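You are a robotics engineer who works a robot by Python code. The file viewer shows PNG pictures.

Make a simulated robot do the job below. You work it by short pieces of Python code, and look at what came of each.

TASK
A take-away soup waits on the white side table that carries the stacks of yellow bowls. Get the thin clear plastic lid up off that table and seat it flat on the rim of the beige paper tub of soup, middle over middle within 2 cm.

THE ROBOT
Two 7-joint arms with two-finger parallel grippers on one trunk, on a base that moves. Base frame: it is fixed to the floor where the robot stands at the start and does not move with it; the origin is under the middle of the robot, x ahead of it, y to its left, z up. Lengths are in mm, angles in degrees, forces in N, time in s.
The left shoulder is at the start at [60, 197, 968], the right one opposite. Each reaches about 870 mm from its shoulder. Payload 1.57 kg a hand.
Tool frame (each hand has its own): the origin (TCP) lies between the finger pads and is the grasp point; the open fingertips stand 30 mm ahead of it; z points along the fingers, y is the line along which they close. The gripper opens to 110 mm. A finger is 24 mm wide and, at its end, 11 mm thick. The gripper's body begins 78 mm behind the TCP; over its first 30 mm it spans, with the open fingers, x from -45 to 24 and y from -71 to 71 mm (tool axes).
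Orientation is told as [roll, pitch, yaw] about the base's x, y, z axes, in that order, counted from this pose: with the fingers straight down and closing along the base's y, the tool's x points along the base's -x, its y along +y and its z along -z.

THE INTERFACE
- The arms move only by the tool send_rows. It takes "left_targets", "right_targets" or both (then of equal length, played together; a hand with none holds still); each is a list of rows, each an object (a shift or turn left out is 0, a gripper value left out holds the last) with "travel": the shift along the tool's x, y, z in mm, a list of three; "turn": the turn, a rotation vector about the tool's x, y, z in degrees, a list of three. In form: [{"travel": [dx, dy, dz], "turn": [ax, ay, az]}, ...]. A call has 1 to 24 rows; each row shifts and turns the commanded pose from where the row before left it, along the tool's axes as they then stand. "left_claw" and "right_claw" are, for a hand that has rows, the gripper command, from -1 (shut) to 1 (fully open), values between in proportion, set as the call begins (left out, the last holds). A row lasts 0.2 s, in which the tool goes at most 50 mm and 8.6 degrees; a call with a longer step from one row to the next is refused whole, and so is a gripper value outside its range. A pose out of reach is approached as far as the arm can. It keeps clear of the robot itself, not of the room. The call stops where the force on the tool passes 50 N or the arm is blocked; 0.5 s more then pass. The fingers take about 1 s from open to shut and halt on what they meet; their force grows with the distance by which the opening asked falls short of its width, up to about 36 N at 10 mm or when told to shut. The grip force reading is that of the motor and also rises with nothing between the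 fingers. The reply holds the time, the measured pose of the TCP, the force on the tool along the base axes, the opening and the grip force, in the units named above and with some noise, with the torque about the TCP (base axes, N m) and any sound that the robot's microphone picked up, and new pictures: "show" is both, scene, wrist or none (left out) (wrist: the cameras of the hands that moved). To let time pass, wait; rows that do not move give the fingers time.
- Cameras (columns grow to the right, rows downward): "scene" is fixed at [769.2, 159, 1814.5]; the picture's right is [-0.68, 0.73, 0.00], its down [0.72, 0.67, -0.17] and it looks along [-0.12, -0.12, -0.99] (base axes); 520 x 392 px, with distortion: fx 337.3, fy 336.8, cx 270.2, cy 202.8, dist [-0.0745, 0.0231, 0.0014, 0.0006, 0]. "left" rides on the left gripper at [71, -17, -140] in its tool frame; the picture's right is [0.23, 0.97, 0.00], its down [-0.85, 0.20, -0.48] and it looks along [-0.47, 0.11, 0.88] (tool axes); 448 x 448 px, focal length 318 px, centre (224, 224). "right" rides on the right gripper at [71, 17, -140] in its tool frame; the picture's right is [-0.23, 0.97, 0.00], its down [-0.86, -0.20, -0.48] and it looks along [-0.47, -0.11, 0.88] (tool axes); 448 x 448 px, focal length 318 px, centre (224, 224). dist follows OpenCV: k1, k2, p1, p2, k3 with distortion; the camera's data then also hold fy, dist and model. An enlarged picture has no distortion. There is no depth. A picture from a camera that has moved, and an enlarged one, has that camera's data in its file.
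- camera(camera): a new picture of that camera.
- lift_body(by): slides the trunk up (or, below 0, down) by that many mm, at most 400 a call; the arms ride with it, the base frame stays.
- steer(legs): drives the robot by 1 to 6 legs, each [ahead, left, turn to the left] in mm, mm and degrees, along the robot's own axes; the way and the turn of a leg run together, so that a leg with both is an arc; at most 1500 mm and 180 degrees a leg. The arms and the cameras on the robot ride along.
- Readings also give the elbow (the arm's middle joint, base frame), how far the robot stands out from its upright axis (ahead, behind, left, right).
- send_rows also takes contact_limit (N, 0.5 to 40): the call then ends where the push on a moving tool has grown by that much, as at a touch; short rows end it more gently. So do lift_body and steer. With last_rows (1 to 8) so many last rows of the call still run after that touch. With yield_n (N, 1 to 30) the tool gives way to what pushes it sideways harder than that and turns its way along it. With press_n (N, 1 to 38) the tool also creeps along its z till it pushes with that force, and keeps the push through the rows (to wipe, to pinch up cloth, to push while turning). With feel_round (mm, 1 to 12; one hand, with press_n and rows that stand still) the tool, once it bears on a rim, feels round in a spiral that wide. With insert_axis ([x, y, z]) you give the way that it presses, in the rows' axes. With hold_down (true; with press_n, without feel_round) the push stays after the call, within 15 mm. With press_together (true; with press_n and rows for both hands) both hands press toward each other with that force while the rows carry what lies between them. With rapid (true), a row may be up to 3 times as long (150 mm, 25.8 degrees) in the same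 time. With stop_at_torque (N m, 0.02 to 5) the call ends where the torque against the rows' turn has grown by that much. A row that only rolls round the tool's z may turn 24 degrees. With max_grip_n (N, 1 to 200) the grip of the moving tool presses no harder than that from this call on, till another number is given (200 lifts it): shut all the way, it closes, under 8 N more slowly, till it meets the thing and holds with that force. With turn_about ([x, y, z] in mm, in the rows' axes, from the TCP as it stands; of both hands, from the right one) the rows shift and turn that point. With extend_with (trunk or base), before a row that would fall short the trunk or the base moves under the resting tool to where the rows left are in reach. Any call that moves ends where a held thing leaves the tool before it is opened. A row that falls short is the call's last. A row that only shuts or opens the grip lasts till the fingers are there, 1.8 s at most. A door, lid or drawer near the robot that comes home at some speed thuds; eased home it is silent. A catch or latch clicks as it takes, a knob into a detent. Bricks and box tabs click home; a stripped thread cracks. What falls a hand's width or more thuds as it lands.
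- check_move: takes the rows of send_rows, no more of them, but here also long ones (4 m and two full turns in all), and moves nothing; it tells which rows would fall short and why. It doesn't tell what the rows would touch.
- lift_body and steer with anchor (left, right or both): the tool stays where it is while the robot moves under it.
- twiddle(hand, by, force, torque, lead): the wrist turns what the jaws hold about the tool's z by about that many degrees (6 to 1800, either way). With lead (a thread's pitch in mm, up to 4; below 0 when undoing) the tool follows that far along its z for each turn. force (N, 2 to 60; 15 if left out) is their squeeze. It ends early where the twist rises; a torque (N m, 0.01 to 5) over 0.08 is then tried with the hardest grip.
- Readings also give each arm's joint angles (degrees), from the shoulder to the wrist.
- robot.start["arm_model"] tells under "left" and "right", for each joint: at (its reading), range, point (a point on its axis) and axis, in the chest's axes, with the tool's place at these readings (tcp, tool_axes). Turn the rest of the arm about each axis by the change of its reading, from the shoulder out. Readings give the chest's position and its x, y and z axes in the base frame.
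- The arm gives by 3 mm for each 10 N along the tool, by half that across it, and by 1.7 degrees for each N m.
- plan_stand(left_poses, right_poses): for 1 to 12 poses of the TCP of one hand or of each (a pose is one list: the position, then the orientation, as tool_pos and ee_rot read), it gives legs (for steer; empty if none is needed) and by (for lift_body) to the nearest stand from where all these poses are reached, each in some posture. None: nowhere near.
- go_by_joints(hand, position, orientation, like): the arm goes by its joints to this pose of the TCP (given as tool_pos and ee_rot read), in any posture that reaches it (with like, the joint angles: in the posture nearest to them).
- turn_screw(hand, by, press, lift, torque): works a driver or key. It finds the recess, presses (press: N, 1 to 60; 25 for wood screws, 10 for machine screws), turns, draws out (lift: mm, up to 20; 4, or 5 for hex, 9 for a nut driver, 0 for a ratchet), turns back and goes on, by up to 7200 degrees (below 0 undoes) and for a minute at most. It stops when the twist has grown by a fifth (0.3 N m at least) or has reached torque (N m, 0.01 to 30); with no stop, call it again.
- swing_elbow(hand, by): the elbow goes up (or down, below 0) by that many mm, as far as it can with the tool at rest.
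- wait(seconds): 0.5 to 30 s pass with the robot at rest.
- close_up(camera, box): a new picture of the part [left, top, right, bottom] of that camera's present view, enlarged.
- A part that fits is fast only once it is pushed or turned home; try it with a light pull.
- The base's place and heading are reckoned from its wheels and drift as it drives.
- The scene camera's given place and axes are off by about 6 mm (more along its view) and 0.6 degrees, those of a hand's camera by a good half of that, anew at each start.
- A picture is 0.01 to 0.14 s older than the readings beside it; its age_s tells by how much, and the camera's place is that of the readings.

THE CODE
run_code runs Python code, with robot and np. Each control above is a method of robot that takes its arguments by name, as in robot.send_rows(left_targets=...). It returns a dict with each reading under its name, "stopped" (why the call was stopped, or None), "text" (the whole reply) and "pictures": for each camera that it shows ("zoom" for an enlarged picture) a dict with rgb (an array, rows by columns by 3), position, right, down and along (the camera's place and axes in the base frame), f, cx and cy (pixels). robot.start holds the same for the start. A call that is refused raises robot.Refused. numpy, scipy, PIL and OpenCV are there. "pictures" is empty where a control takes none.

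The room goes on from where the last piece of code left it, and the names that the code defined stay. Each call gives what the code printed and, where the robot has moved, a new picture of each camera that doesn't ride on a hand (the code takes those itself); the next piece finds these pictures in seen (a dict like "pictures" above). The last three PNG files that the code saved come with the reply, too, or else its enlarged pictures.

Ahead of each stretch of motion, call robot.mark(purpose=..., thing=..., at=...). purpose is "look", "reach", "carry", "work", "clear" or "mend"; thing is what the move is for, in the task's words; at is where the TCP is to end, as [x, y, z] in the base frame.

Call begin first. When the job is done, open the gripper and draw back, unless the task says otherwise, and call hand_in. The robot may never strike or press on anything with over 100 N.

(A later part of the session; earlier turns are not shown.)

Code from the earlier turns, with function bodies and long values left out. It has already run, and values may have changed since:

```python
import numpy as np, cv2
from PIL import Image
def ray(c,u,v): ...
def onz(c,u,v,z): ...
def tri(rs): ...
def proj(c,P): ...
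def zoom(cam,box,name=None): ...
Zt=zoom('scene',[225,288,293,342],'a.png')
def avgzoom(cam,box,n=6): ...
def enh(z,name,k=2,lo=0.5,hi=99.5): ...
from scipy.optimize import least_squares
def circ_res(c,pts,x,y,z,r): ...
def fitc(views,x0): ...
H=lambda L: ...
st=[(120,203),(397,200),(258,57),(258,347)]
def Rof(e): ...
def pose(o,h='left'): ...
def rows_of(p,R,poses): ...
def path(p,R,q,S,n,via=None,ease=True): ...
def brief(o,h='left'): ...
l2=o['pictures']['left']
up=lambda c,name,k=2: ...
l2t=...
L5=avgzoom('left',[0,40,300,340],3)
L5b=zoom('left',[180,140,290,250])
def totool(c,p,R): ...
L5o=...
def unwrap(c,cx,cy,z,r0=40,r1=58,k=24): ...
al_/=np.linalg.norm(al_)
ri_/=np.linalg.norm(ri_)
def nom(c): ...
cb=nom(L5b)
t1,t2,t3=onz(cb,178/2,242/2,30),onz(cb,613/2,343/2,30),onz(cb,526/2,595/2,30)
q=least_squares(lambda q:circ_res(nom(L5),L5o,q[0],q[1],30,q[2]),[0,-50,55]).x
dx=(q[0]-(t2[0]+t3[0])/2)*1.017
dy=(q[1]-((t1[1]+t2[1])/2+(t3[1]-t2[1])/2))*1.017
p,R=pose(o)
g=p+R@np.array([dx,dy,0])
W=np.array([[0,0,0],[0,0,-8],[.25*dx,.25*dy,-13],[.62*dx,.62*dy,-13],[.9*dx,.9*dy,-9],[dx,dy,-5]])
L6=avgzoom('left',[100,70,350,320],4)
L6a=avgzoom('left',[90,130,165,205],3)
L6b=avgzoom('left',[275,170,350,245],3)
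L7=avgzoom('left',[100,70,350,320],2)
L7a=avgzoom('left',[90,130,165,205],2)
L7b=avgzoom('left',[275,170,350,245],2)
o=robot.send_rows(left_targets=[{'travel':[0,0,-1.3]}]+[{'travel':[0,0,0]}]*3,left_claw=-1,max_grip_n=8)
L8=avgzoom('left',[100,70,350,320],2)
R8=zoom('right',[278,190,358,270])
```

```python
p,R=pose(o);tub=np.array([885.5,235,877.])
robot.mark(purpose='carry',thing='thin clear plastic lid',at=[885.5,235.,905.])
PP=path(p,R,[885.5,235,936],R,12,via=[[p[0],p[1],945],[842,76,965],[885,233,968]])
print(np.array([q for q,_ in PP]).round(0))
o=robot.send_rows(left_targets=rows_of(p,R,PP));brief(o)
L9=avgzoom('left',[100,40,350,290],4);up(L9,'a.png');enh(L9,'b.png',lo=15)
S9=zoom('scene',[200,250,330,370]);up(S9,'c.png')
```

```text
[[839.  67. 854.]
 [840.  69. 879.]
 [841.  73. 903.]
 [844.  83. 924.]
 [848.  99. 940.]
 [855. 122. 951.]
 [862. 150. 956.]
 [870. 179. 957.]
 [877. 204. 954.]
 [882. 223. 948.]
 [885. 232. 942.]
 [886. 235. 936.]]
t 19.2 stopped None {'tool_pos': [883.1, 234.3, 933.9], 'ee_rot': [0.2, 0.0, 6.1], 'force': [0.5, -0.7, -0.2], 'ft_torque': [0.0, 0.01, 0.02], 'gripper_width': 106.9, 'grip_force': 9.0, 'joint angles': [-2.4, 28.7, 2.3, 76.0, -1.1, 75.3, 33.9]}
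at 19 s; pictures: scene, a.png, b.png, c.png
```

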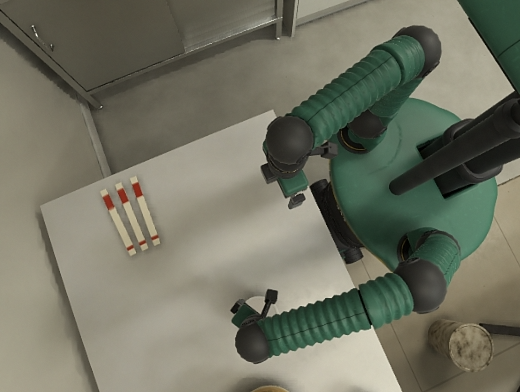

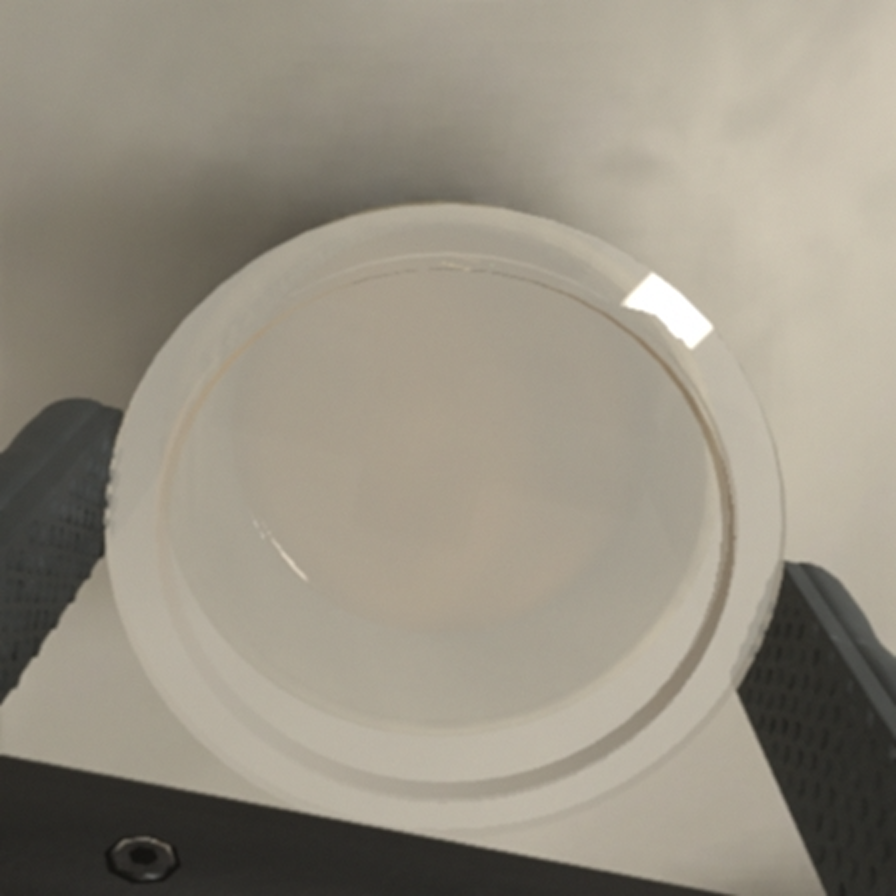

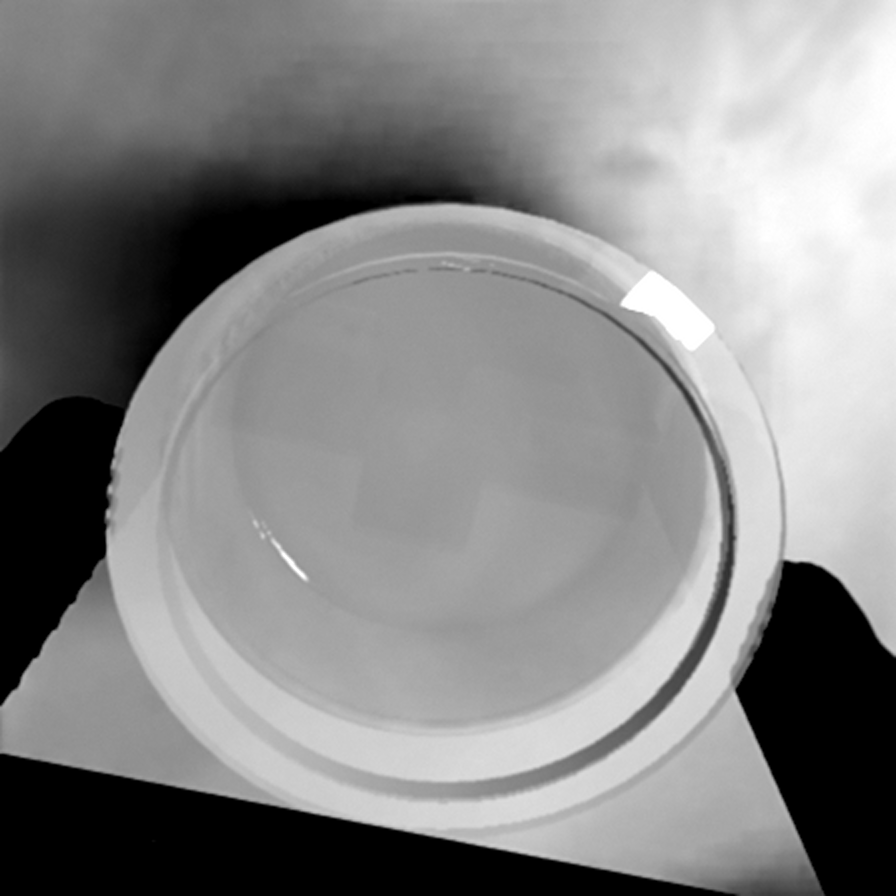

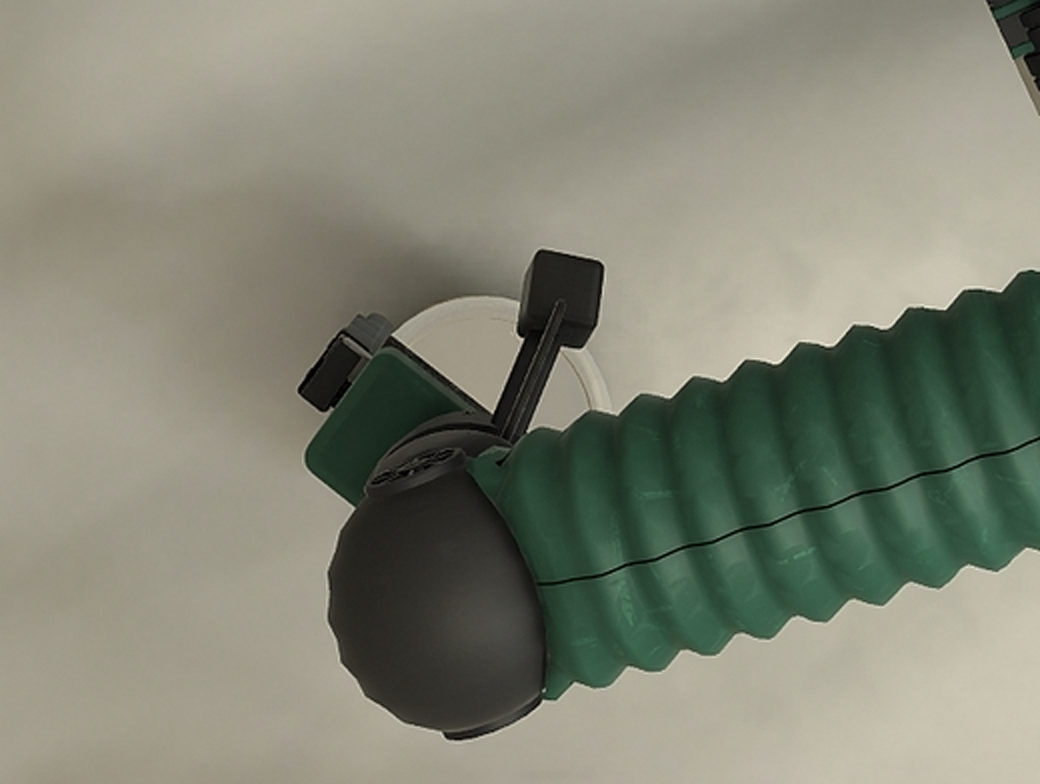

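```python
def fitz(c,pts,r,x0):
    oo=least_squares(lambda q:circ_res(c,pts,q[0],q[1],q[2],r),x0);return oo.x.round(2),oo.fun.std().round(2)
print('tub R by scene',least_squares(lambda q:circ_res(Zt,st,q[0],q[1],877,q[2]),[900,236,55]).x)
tp=H([(160,485),(172,545),(200,612),(260,680),(350,724),(440,735),(530,722),(620,675),(685,592),(707,500),(435,201)])
lp=H([(106,525),(122,420),(175,320),(260,252),(350,215),(445,203),(560,224),(655,272),(745,375),(778,465),(785,540),(738,690),(650,775),(560,817),(470,832),(300,808),(200,738),(130,635)])
c=nom(L9)
print('lid',fitz(c,lp,53.7,[0,0,26]))
for rt in (51.9,52.4,52.9): print('tub',rt,fitz(c,tp,rt,[0,0,60]))
print(L9['position'],fitz(L9,tp,52.4,[885,235,870]),fitz(l2,l2t,52.4,[885,235,870]))
u=unwrap(L9,*fitz(L9,tp,52.4,[885,235,870])[0]);Image.fromarray(u).save('a.png')
```

```text
tub R by scene [897.80335741 236.04751634  52.31495954]
lid (array([-0.71, -0.1 , 26.72]), np.float64(0.39))
tub 51.9 (array([-3.88, -1.08, 61.95]), np.float64(0.59))
tub 52.4 (array([-4.61, -0.93, 63.9 ]), np.float64(0.6))
tub 52.9 (array([-5.33, -0.78, 65.85]), np.float64(0.6))
[ 816.2  210.9 1074.1] (array([889.52, 235.03, 870.13]), np.float64(0.59)) (array([888.58, 235.1 , 869.82]), np.float64(0.64))
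at 19 s; pictures: a.png
```

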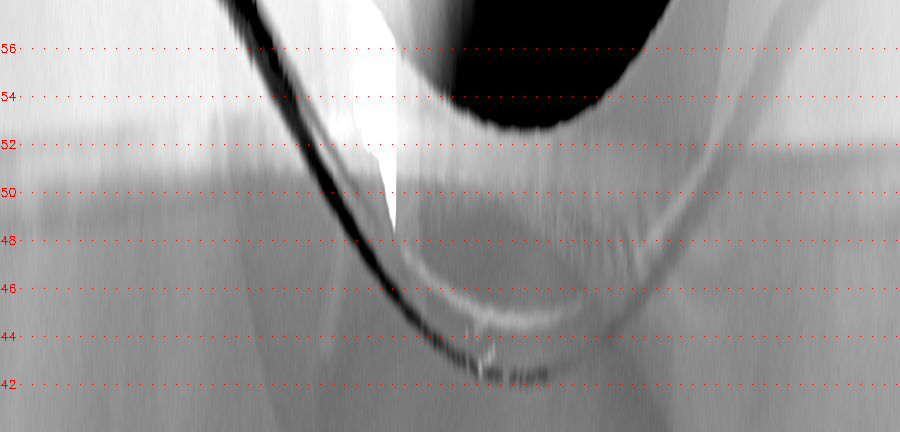

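```python
o=robot.send_rows(left_targets=[{'travel':v} for v in ([-1.6,-0.2,7],[-1.4,-0.2,9],[-0.8,0,7],[0,0,3])]);brief(o)
L10=avgzoom('left',[115,75,335,295],6);enh(L10,'b.png',lo=15)
c=nom(L10)
Image.fromarray(np.vstack([unwrap(c,-0.7,-0.1,26.7),unwrap(c,-0.7,-0.1,37.9)])).save('a.png')
print(L10['position'])
```

```text
t 20.4 stopped None {'tool_pos': [887.7, 237.5, 908.4], 'ee_rot': [0.2, 0.0, 6.1], 'force': [0.9, -0.6, -0.1], 'ft_torque': [0.03, 0.0, 0.01], 'gripper_width': 106.9, 'grip_force': 8.7, 'joint angles': [-2.0, 30.5, 2.1, 78.1, -1.1, 71.5, 33.4]}
[ 821.5  211.9 1047.3]
at 20 s; pictures: scene, b.png, a.png
```

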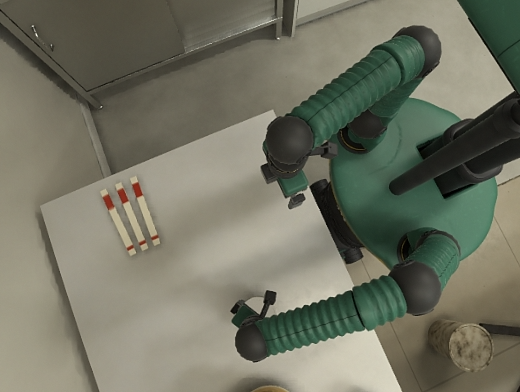

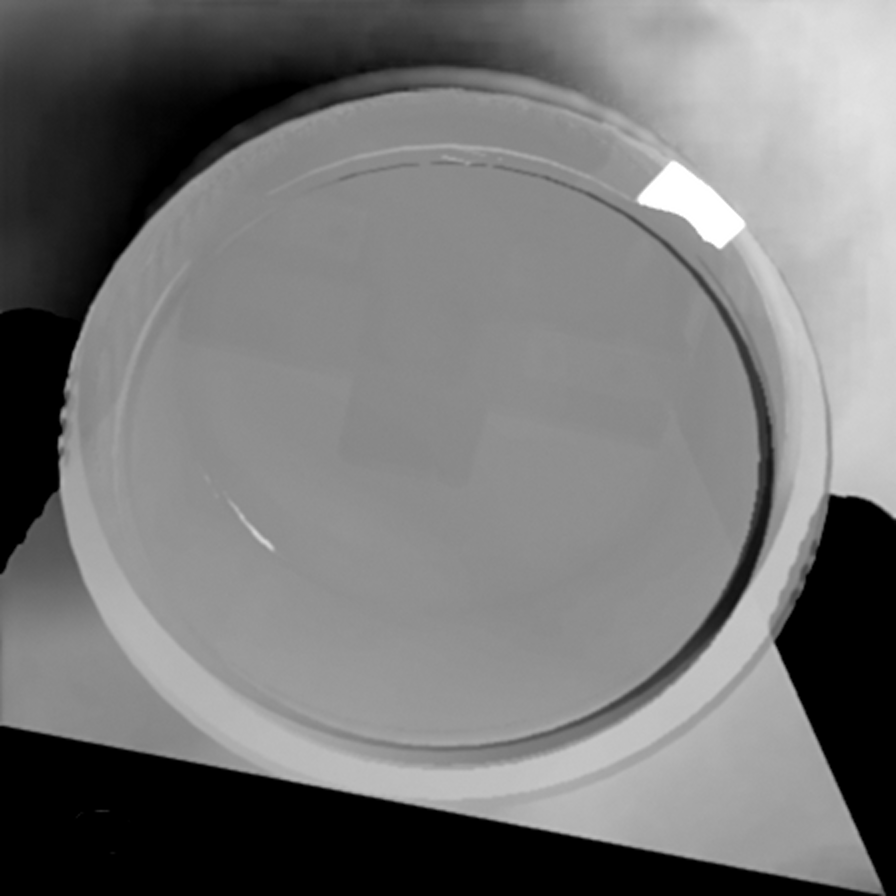

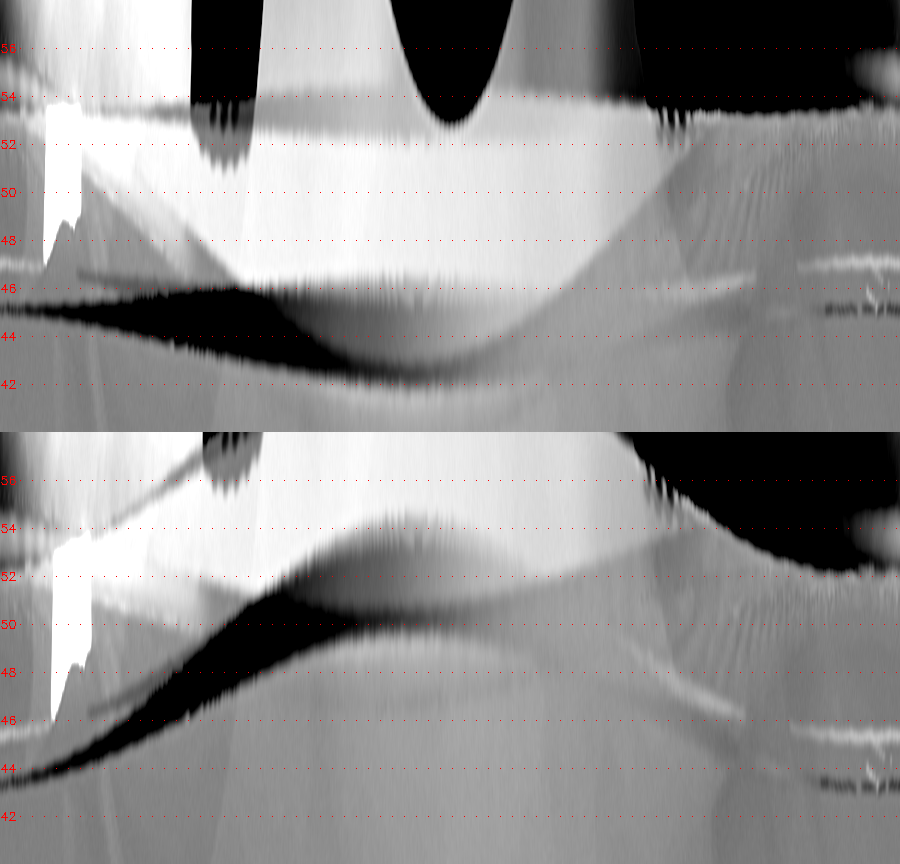

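```python
o=robot.send_rows(left_targets=[{'travel':[1.0,-0.55,1.3]}]*2+[{'travel':[0,0,1.2]}]*11,contact_limit=3);brief(o);print([x for x in o['text'].split('\n') if 'sound' in x or 'hear' in x])
L11=avgzoom('left',[115,75,335,295],6);enh(L11,'b.png',lo=15)
c=nom(L11)
Image.fromarray(np.vstack([unwrap(c,-0.7,-0.1,26.7),unwrap(c,-0.7,-0.1,29.5)])).save('a.png')
print(L11['position'])
R11=zoom('right',[388,155,448,230]);up(R11,'c.png')
```

```text
t 22.0 stopped stopped in row 5 (left hand): the force on the tool changed by as much as was asked; the commanded pose now lies on the row's line, as far along as the tool got {'tool_pos': [886.6, 234.7, 904.9], 'ee_rot': [0.1, 0.0, 6.1], 'force': [0.1, -0.1, 2.6], 'ft_torque': [-0.06, 0.0, -0.03], 'gripper_width': 106.9, 'grip_force': 8.8, 'joint angles': [-2.3, 30.6, 2.1, 78.5, -1.1, 70.9, 33.7]}
[]
[ 819.3  209.2 1044.8]
at 22 s; pictures: scene, b.png, a.png, c.png
```

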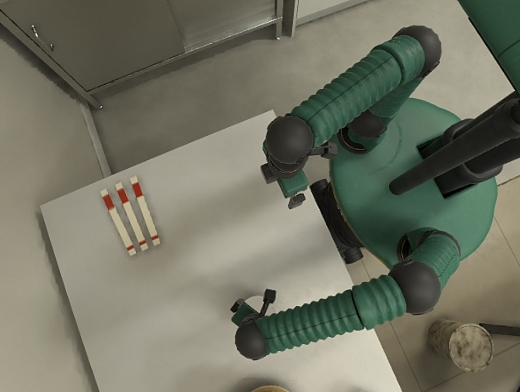

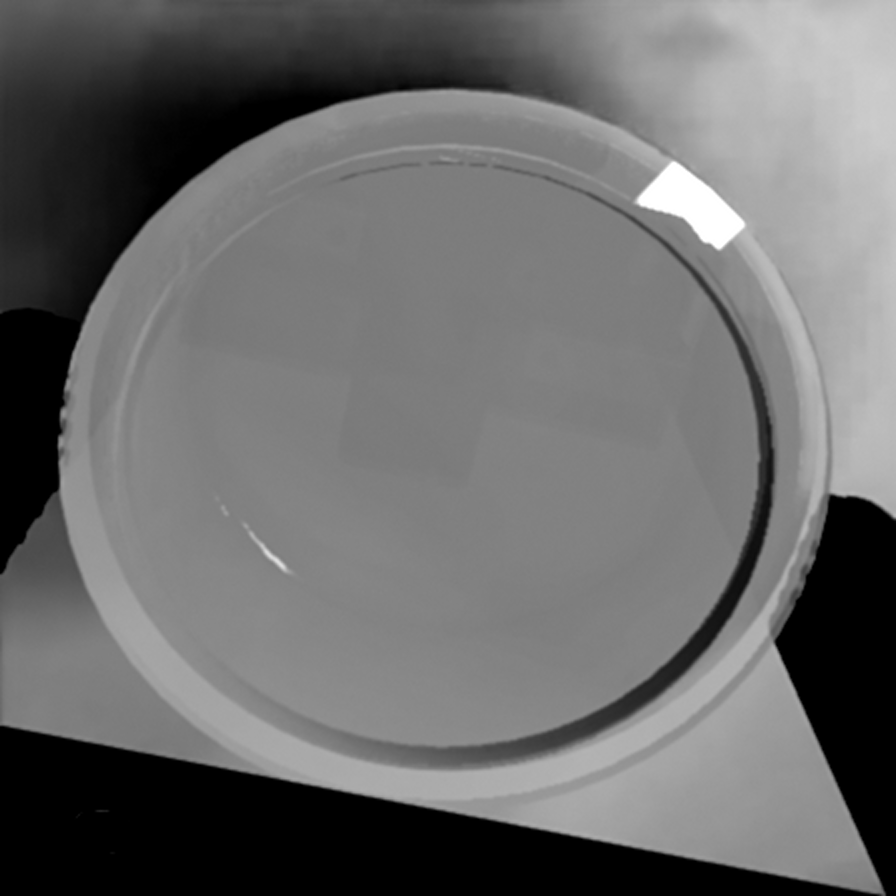

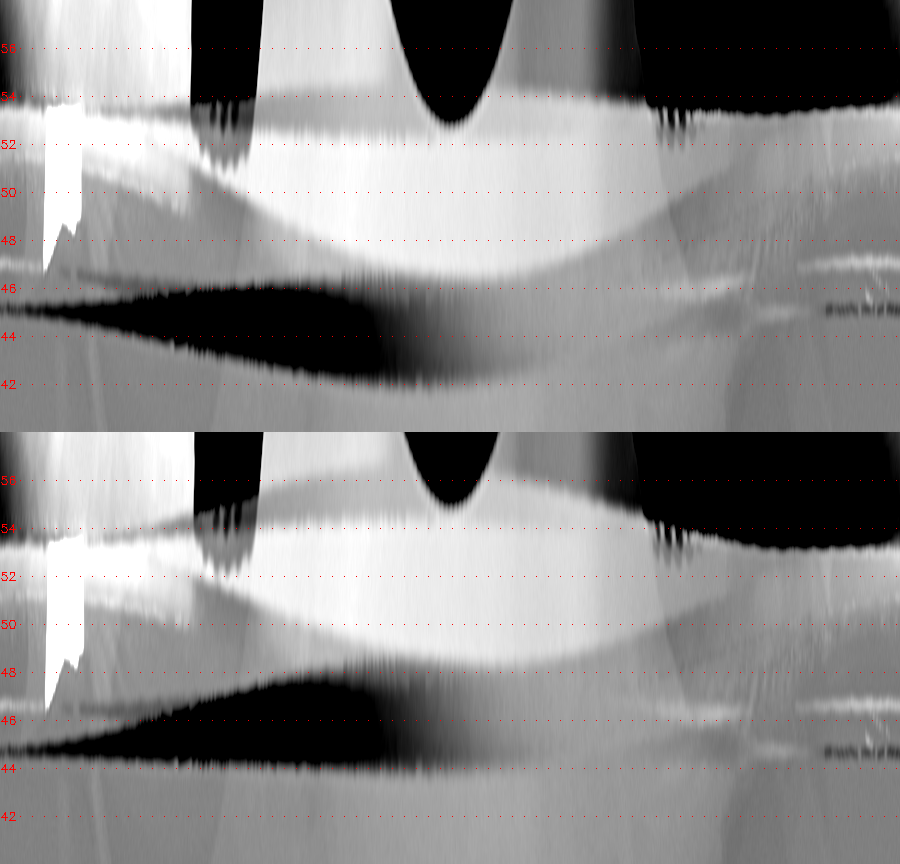

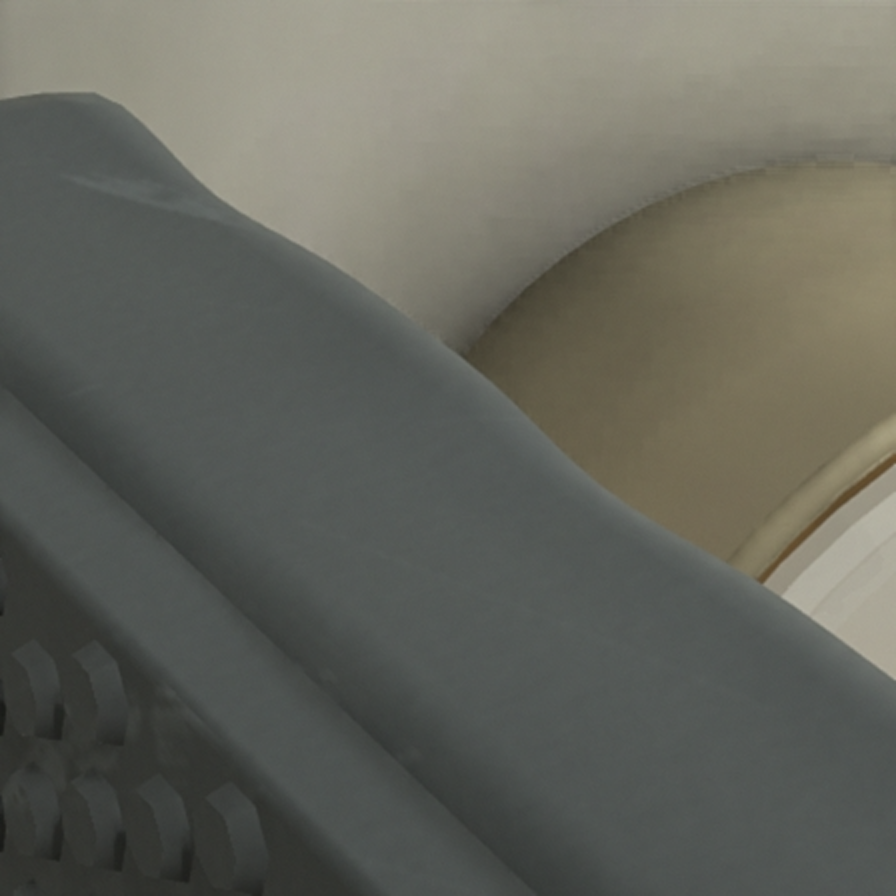

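```python
robot.mark(purpose='work',thing='thin clear plastic lid',at=[886.,235.7,900.])
o=robot.send_rows(left_targets=[{'travel':[0.3,0.5,-1.0]},{'travel':[0.25,0.5,0]}]+[{'travel':[0,0,1.0]}]*9,contact_limit=5);brief(o);print(o['text'].split('\n')[-2:])
L12=avgzoom('left',[115,75,335,295],6);enh(L12,'b.png',lo=15)
c=nom(L12)
Image.fromarray(np.vstack([unwrap(c,-0.7,-0.1,29.5),unwrap(c,-0.7,-0.1,34)])).save('a.png')
print(L12['position'])
R12=zoom('right',[388,155,448,230]);up(R12,'c.png')
```

```text
t 24.0 stopped stopped in row 7 (left hand): the force on the tool changed by as much as was asked; the commanded pose now lies on the row's line, as far along as the tool got {'tool_pos': [887.3, 234.0, 903.3], 'ee_rot': [0.1, 0.0, 6.1], 'force': [-0.6, -0.8, 2.4], 'ft_torque': [-0.01, -0.01, -0.03], 'gripper_width': 106.9, 'grip_force': 9.0, 'joint angles': [-2.3, 30.6, 2.1, 78.7, -1.1, 70.7, 33.8]}
['chest axes: [[0.9196, -0.3929, -0.0017], [0.3929, 0.9196, 0.0], [0.0016, -0.0007, 1.0]]', "stopped in row 7 (left hand): the force on the tool changed by as much as was asked; the commanded pose now lies on the row's line, as far along as the tool got"]
[ 819.7  210.5 1043.9]
at 24 s; pictures: scene, b.png, a.png, c.png
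```

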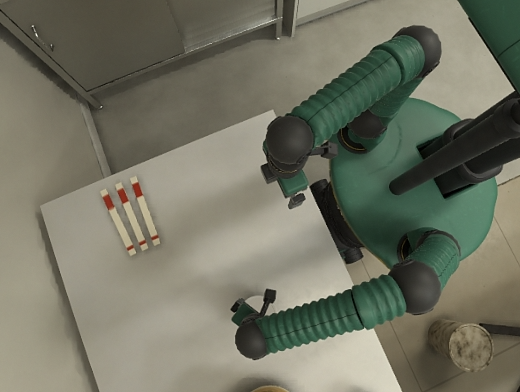

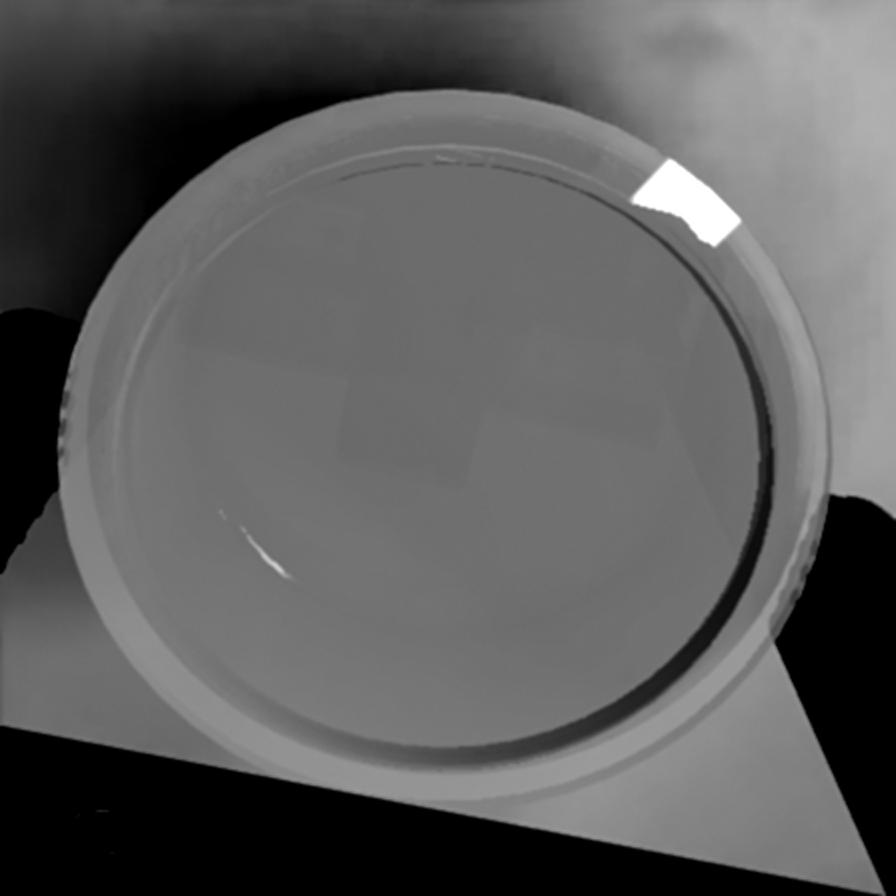

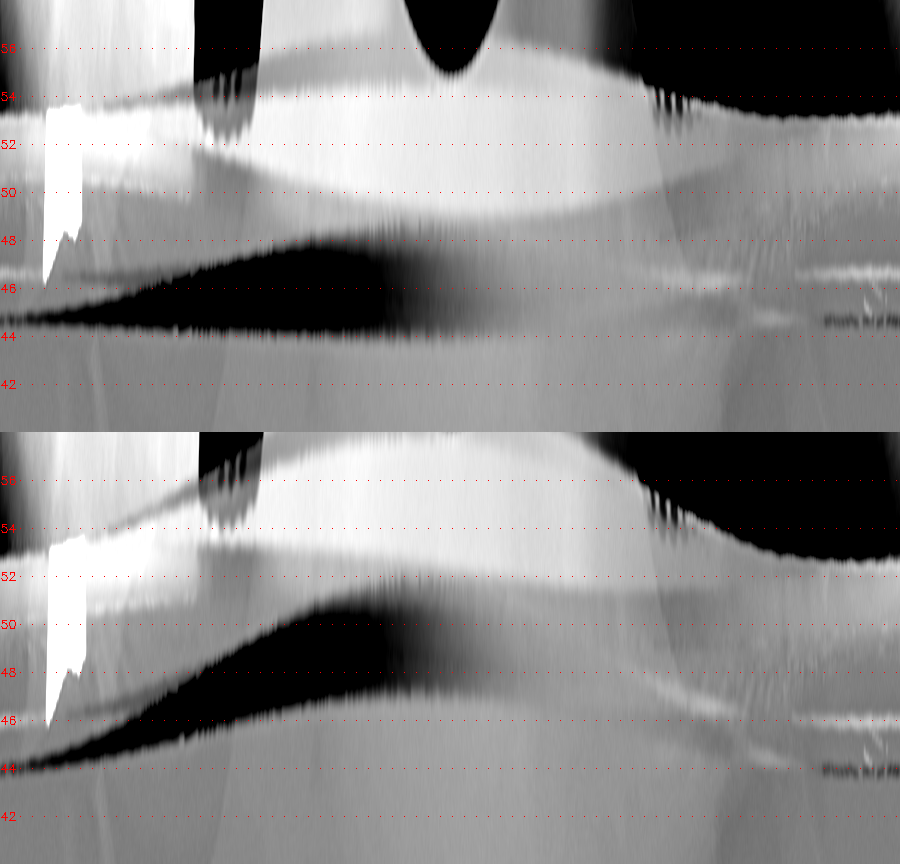

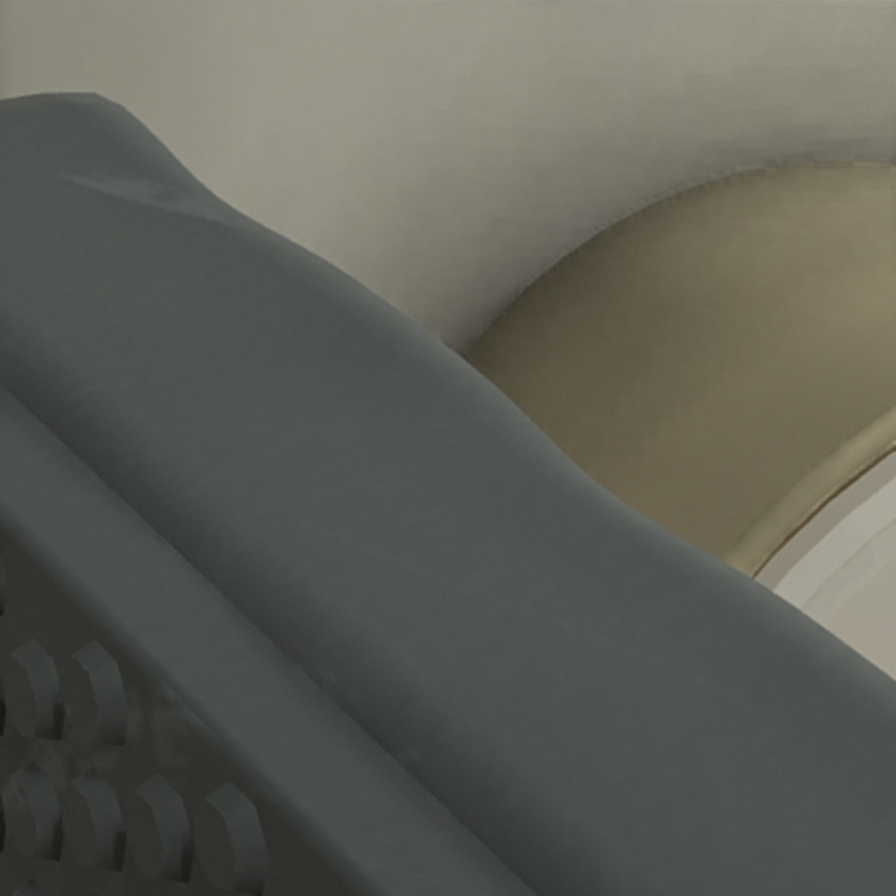

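```python
o=robot.send_rows(left_targets=[{'travel':[0,0.3,-2.4]},{'travel':[0.1,0.6,0]}]);brief(o)
L13=avgzoom('left',[115,75,335,295],6);enh(L13,'b.png',lo=15)
c=nom(L13)
Image.fromarray(np.vstack([unwrap(c,-0.7,-0.1,25.4),unwrap(c,-0.7,-0.1,35.5)])).save('a.png')
print(L13['position'])
```

```text
t 24.7 stopped None {'tool_pos': [887.4, 235.6, 904.8], 'ee_rot': [0.2, 0.0, 6.1], 'force': [0.1, -0.1, 0.2], 'ft_torque': [0.0, -0.02, 0.0], 'gripper_width': 106.9, 'grip_force': 9.5, 'joint angles': [-2.3, 30.4, 2.1, 78.6, -1.1, 71.1, 33.7]}
[ 820.2  211.  1047.2]
at 25 s; pictures: scene, b.png, a.png
```

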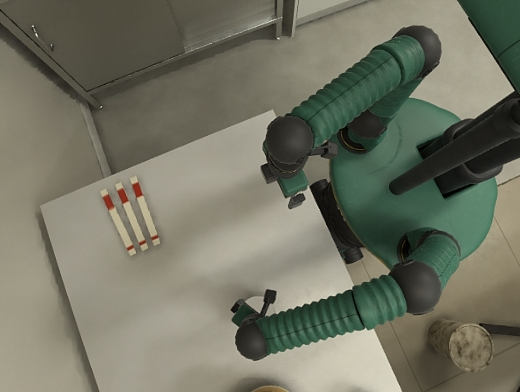

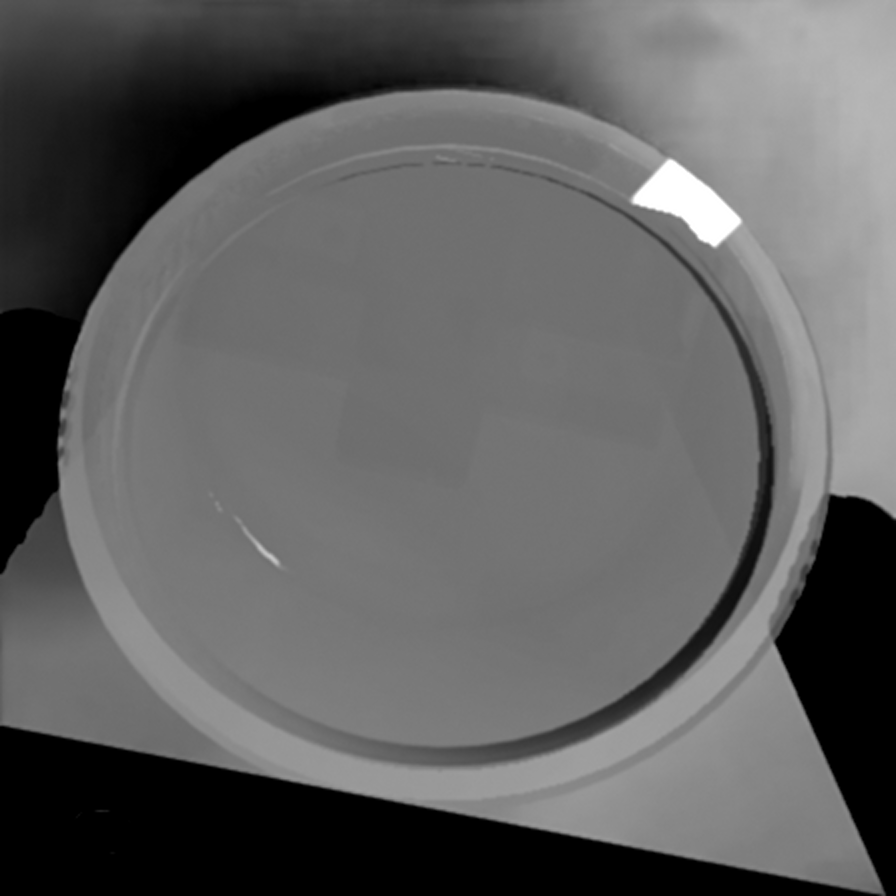

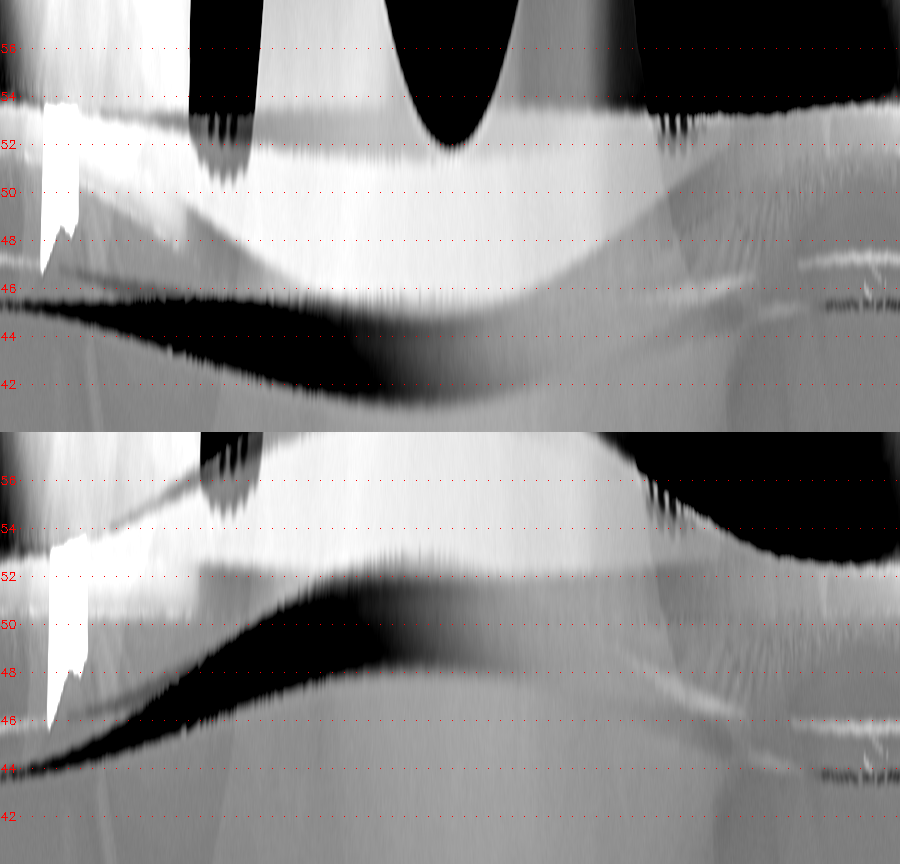

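```python
o=robot.send_rows(left_targets=[{'travel':[0.1,0,1.0]}]*2+[{'travel':[0,0,1.0]}]*10,contact_limit=6);brief(o);print(o['text'].split('\n')[-2:])
L14=avgzoom('left',[115,75,335,295],6);enh(L14,'b.png',lo=15)
c=nom(L14)
Image.fromarray(np.vstack([unwrap(c,-0.7,-0.1,25.4),unwrap(c,-0.7,-0.1,29.5)])).save('a.png')
print(L14['position'])
R14=zoom('right',[388,155,448,230]);up(R14,'c.png')
```

```text
t 26.4 stopped stopped in row 6 (left hand): the force on the tool changed by as much as was asked; the commanded pose now lies on the row's line, as far along as the tool got {'tool_pos': [885.9, 236.7, 903.4], 'ee_rot': [0.2, 0.0, 6.1], 'force': [-0.5, 0.2, 1.5], 'ft_torque': [0.0, -0.01, 0.0], 'gripper_width': 106.9, 'grip_force': 8.4, 'joint angles': [-2.1, 30.3, 2.1, 79.3, -1.1, 70.5, 33.5]}
['chest axes: [[0.9196, -0.3929, -0.0018], [0.3929, 0.9196, 0.0], [0.0016, -0.0007, 1.0]]', "stopped in row 6 (left hand): the force on the tool changed by as much as was asked; the commanded pose now lies on the row's line, as far along as the tool got"]
[ 818.4  212.  1042.9]
at 26 s; pictures: scene, b.png, a.png, c.png
```

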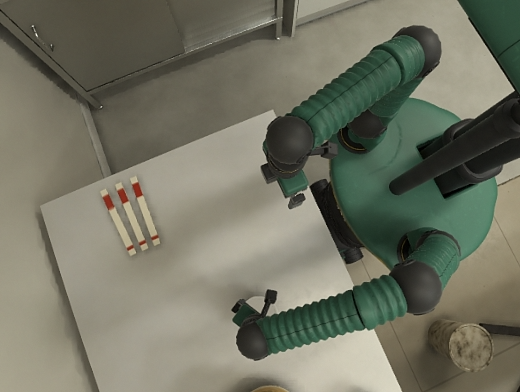

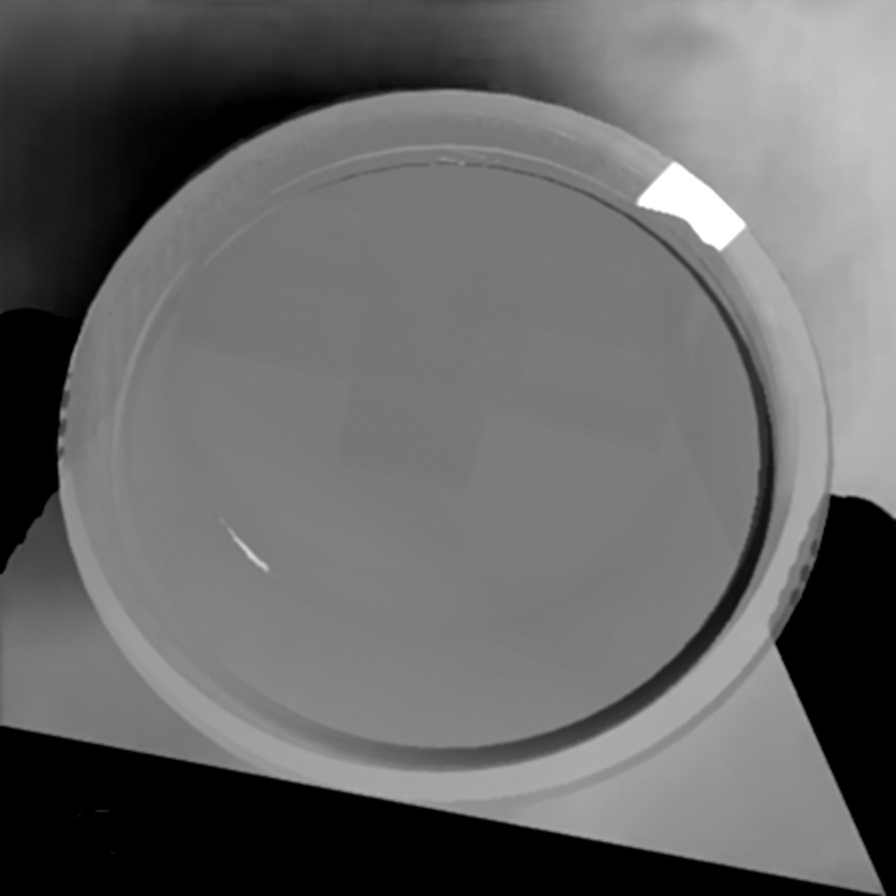

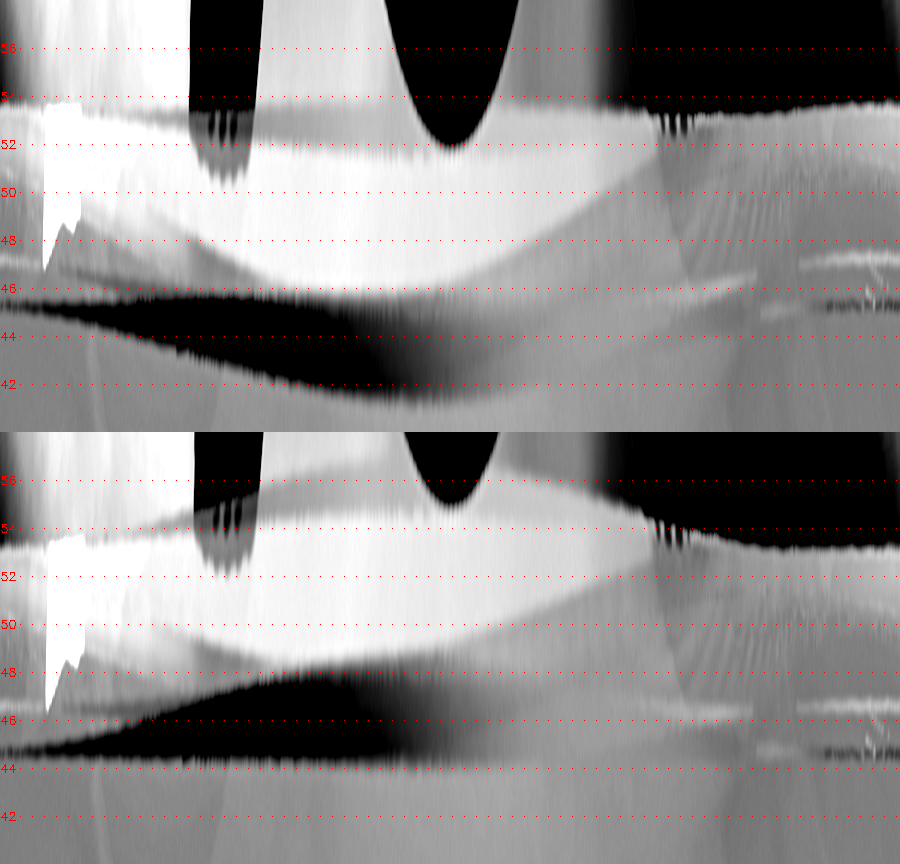

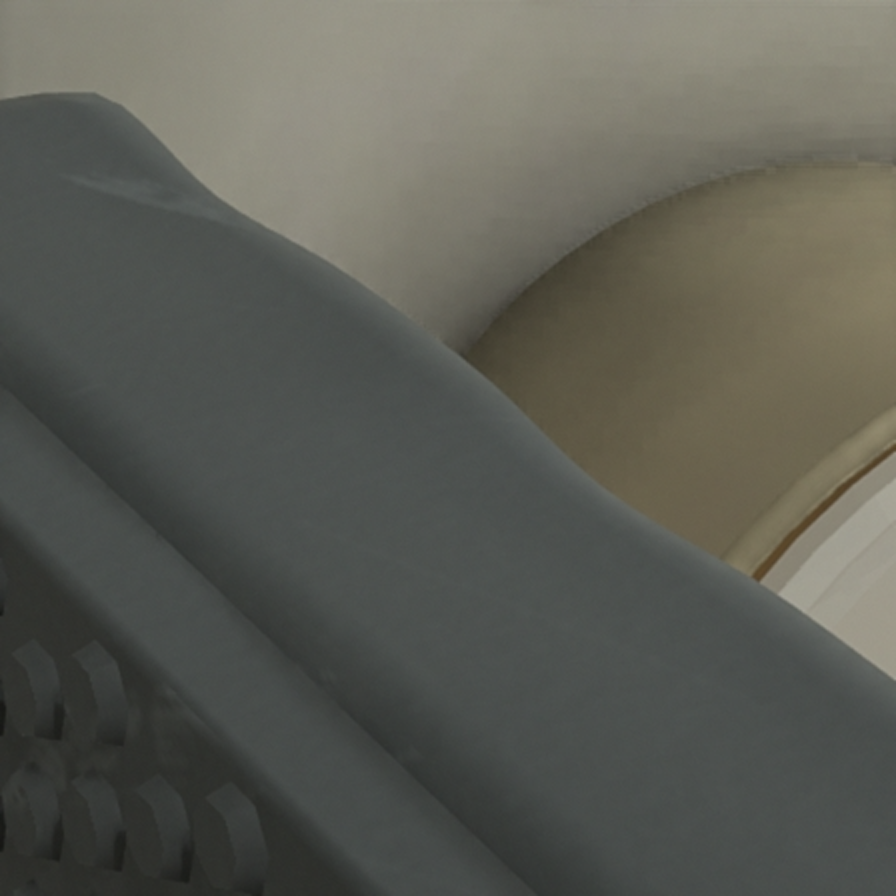

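```python
robot.mark(purpose='clear',thing='thin clear plastic lid',at=[886.,236.,917.])
o=robot.send_rows(left_targets=[{'travel':[0,0,0]}]*2+[{'travel':[0,0,-z_]} for z_ in (2,3,4,4)],left_claw=1);brief(o);print(o['text'].split('\n')[-2:])
L15=avgzoom('left',[115,65,335,285],6);enh(L15,'b.png',lo=15)
print(L15['position'])
R15=zoom('right',[388,155,448,230]);up(R15,'c.png')
```

```text
t 27.9 stopped None {'tool_pos': [885.5, 236.0, 916.0], 'ee_rot': [0.2, 0.0, 6.1], 'force': [-0.7, -0.3, 0.8], 'ft_torque': [0.02, 0.01, 0.06], 'gripper_width': 109.9, 'grip_force': 0.1, 'joint angles': [-2.3, 29.7, 2.1, 77.8, -1.1, 72.6, 33.6]}
['chest position: [315.9, 299.5, 967.6]', 'chest axes: [[0.9196, -0.3929, -0.0018], [0.3929, 0.9196, -0.0001], [0.0017, -0.0006, 1.0]]']
[ 818.4  212.2 1055.5]
at 28 s; pictures: scene, b.png, c.png
```

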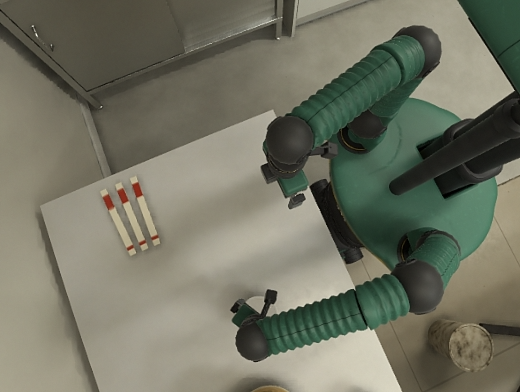

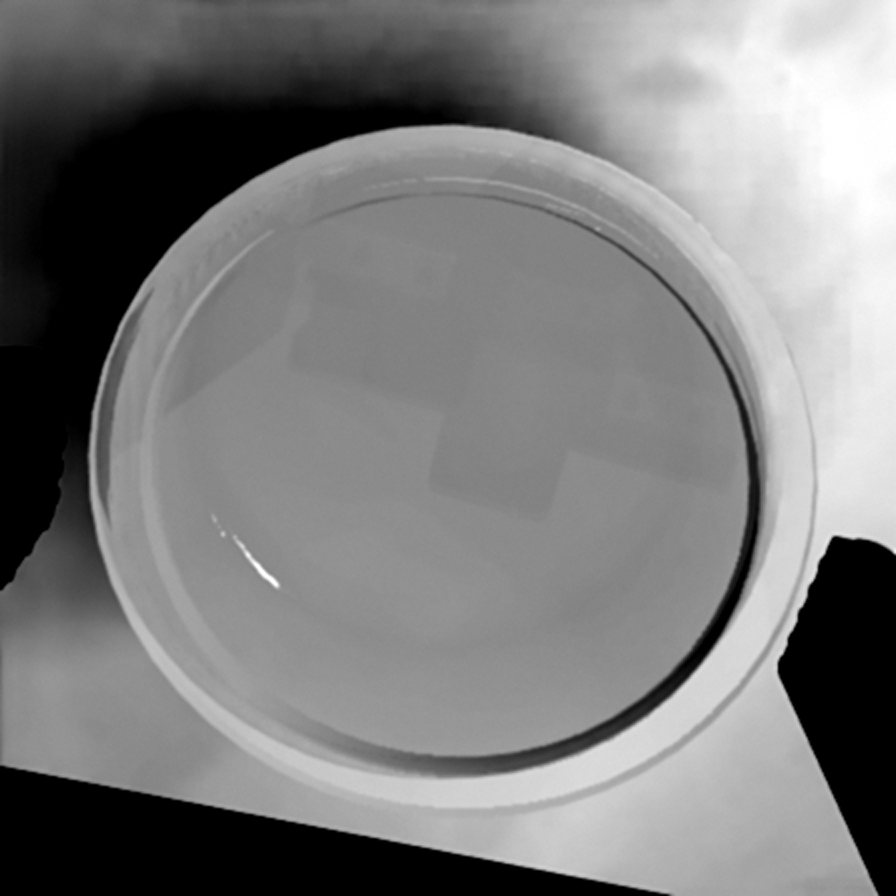

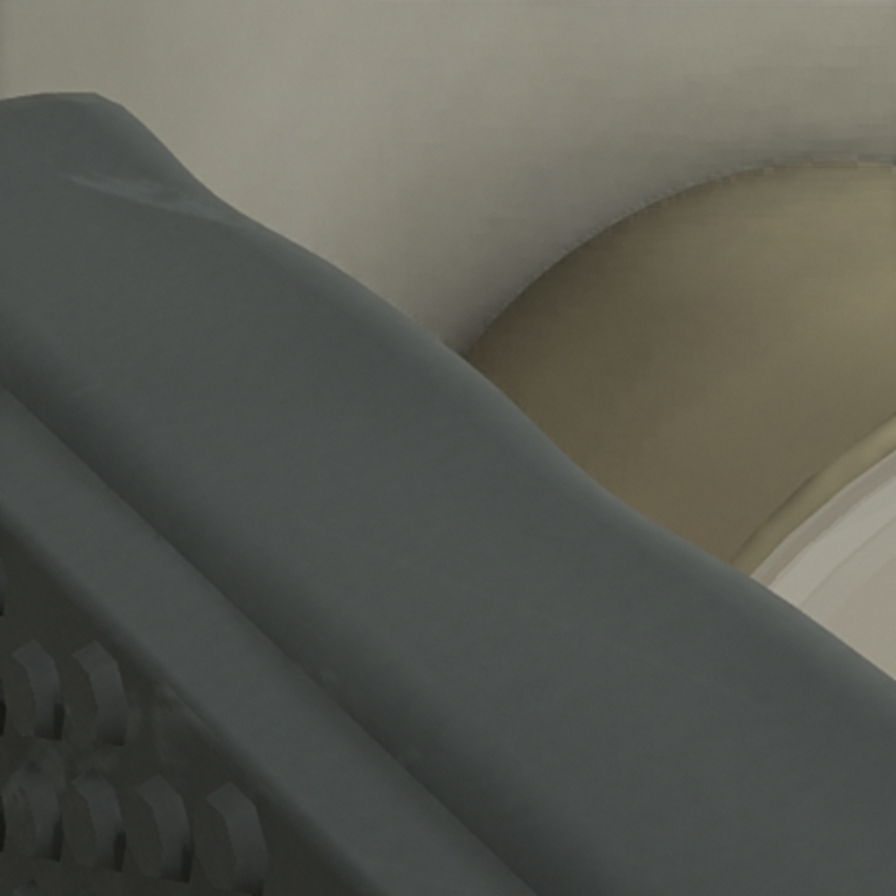

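```python
c=nom(L15)
lp=[(89,465),(100,375),(140,290),(215,207),(320,146),(445,124),(560,141),(670,198),(755,285),(800,380),(817,480),(806,580),(765,670),(690,748),(590,797),(470,815),(340,798),(235,745),(150,655),(105,560)]
def fit3(c,pts,r,x0):
    def f(q):
        n=np.array([q[3],q[4],1.]);n/=np.linalg.norm(n);out=[]
        for u,v in pts:
            p_,d=ray(c,u,v);P=p_+d*((q[:3]-p_)@n)/(d@n);out.append(np.linalg.norm(P-q[:3])-r)
        return out
    oo=least_squares(f,x0);return oo.x[:3].round(2),np.degrees(oo.x[3:]).round(1),np.std(oo.fun).round(2)
print(fit3(c,H(lp),53.45,[0,0,40,0,0]))
Image.fromarray(np.vstack([unwrap(c,-0.7,-0.1,38),unwrap(c,-0.7,-0.1,46)])).save('a.png')
A=avgzoom('left',[120,125,210,215],4);up(A,'b.png')
B=avgzoom('left',[250,160,340,250],4);enh(B,'c.png',lo=25)
```

```text
(array([-1.27,  0.22, 36.64]), array([-0.3,  5.5]), np.float64(0.32))
at 28 s; pictures: a.png, b.png, c.png
```

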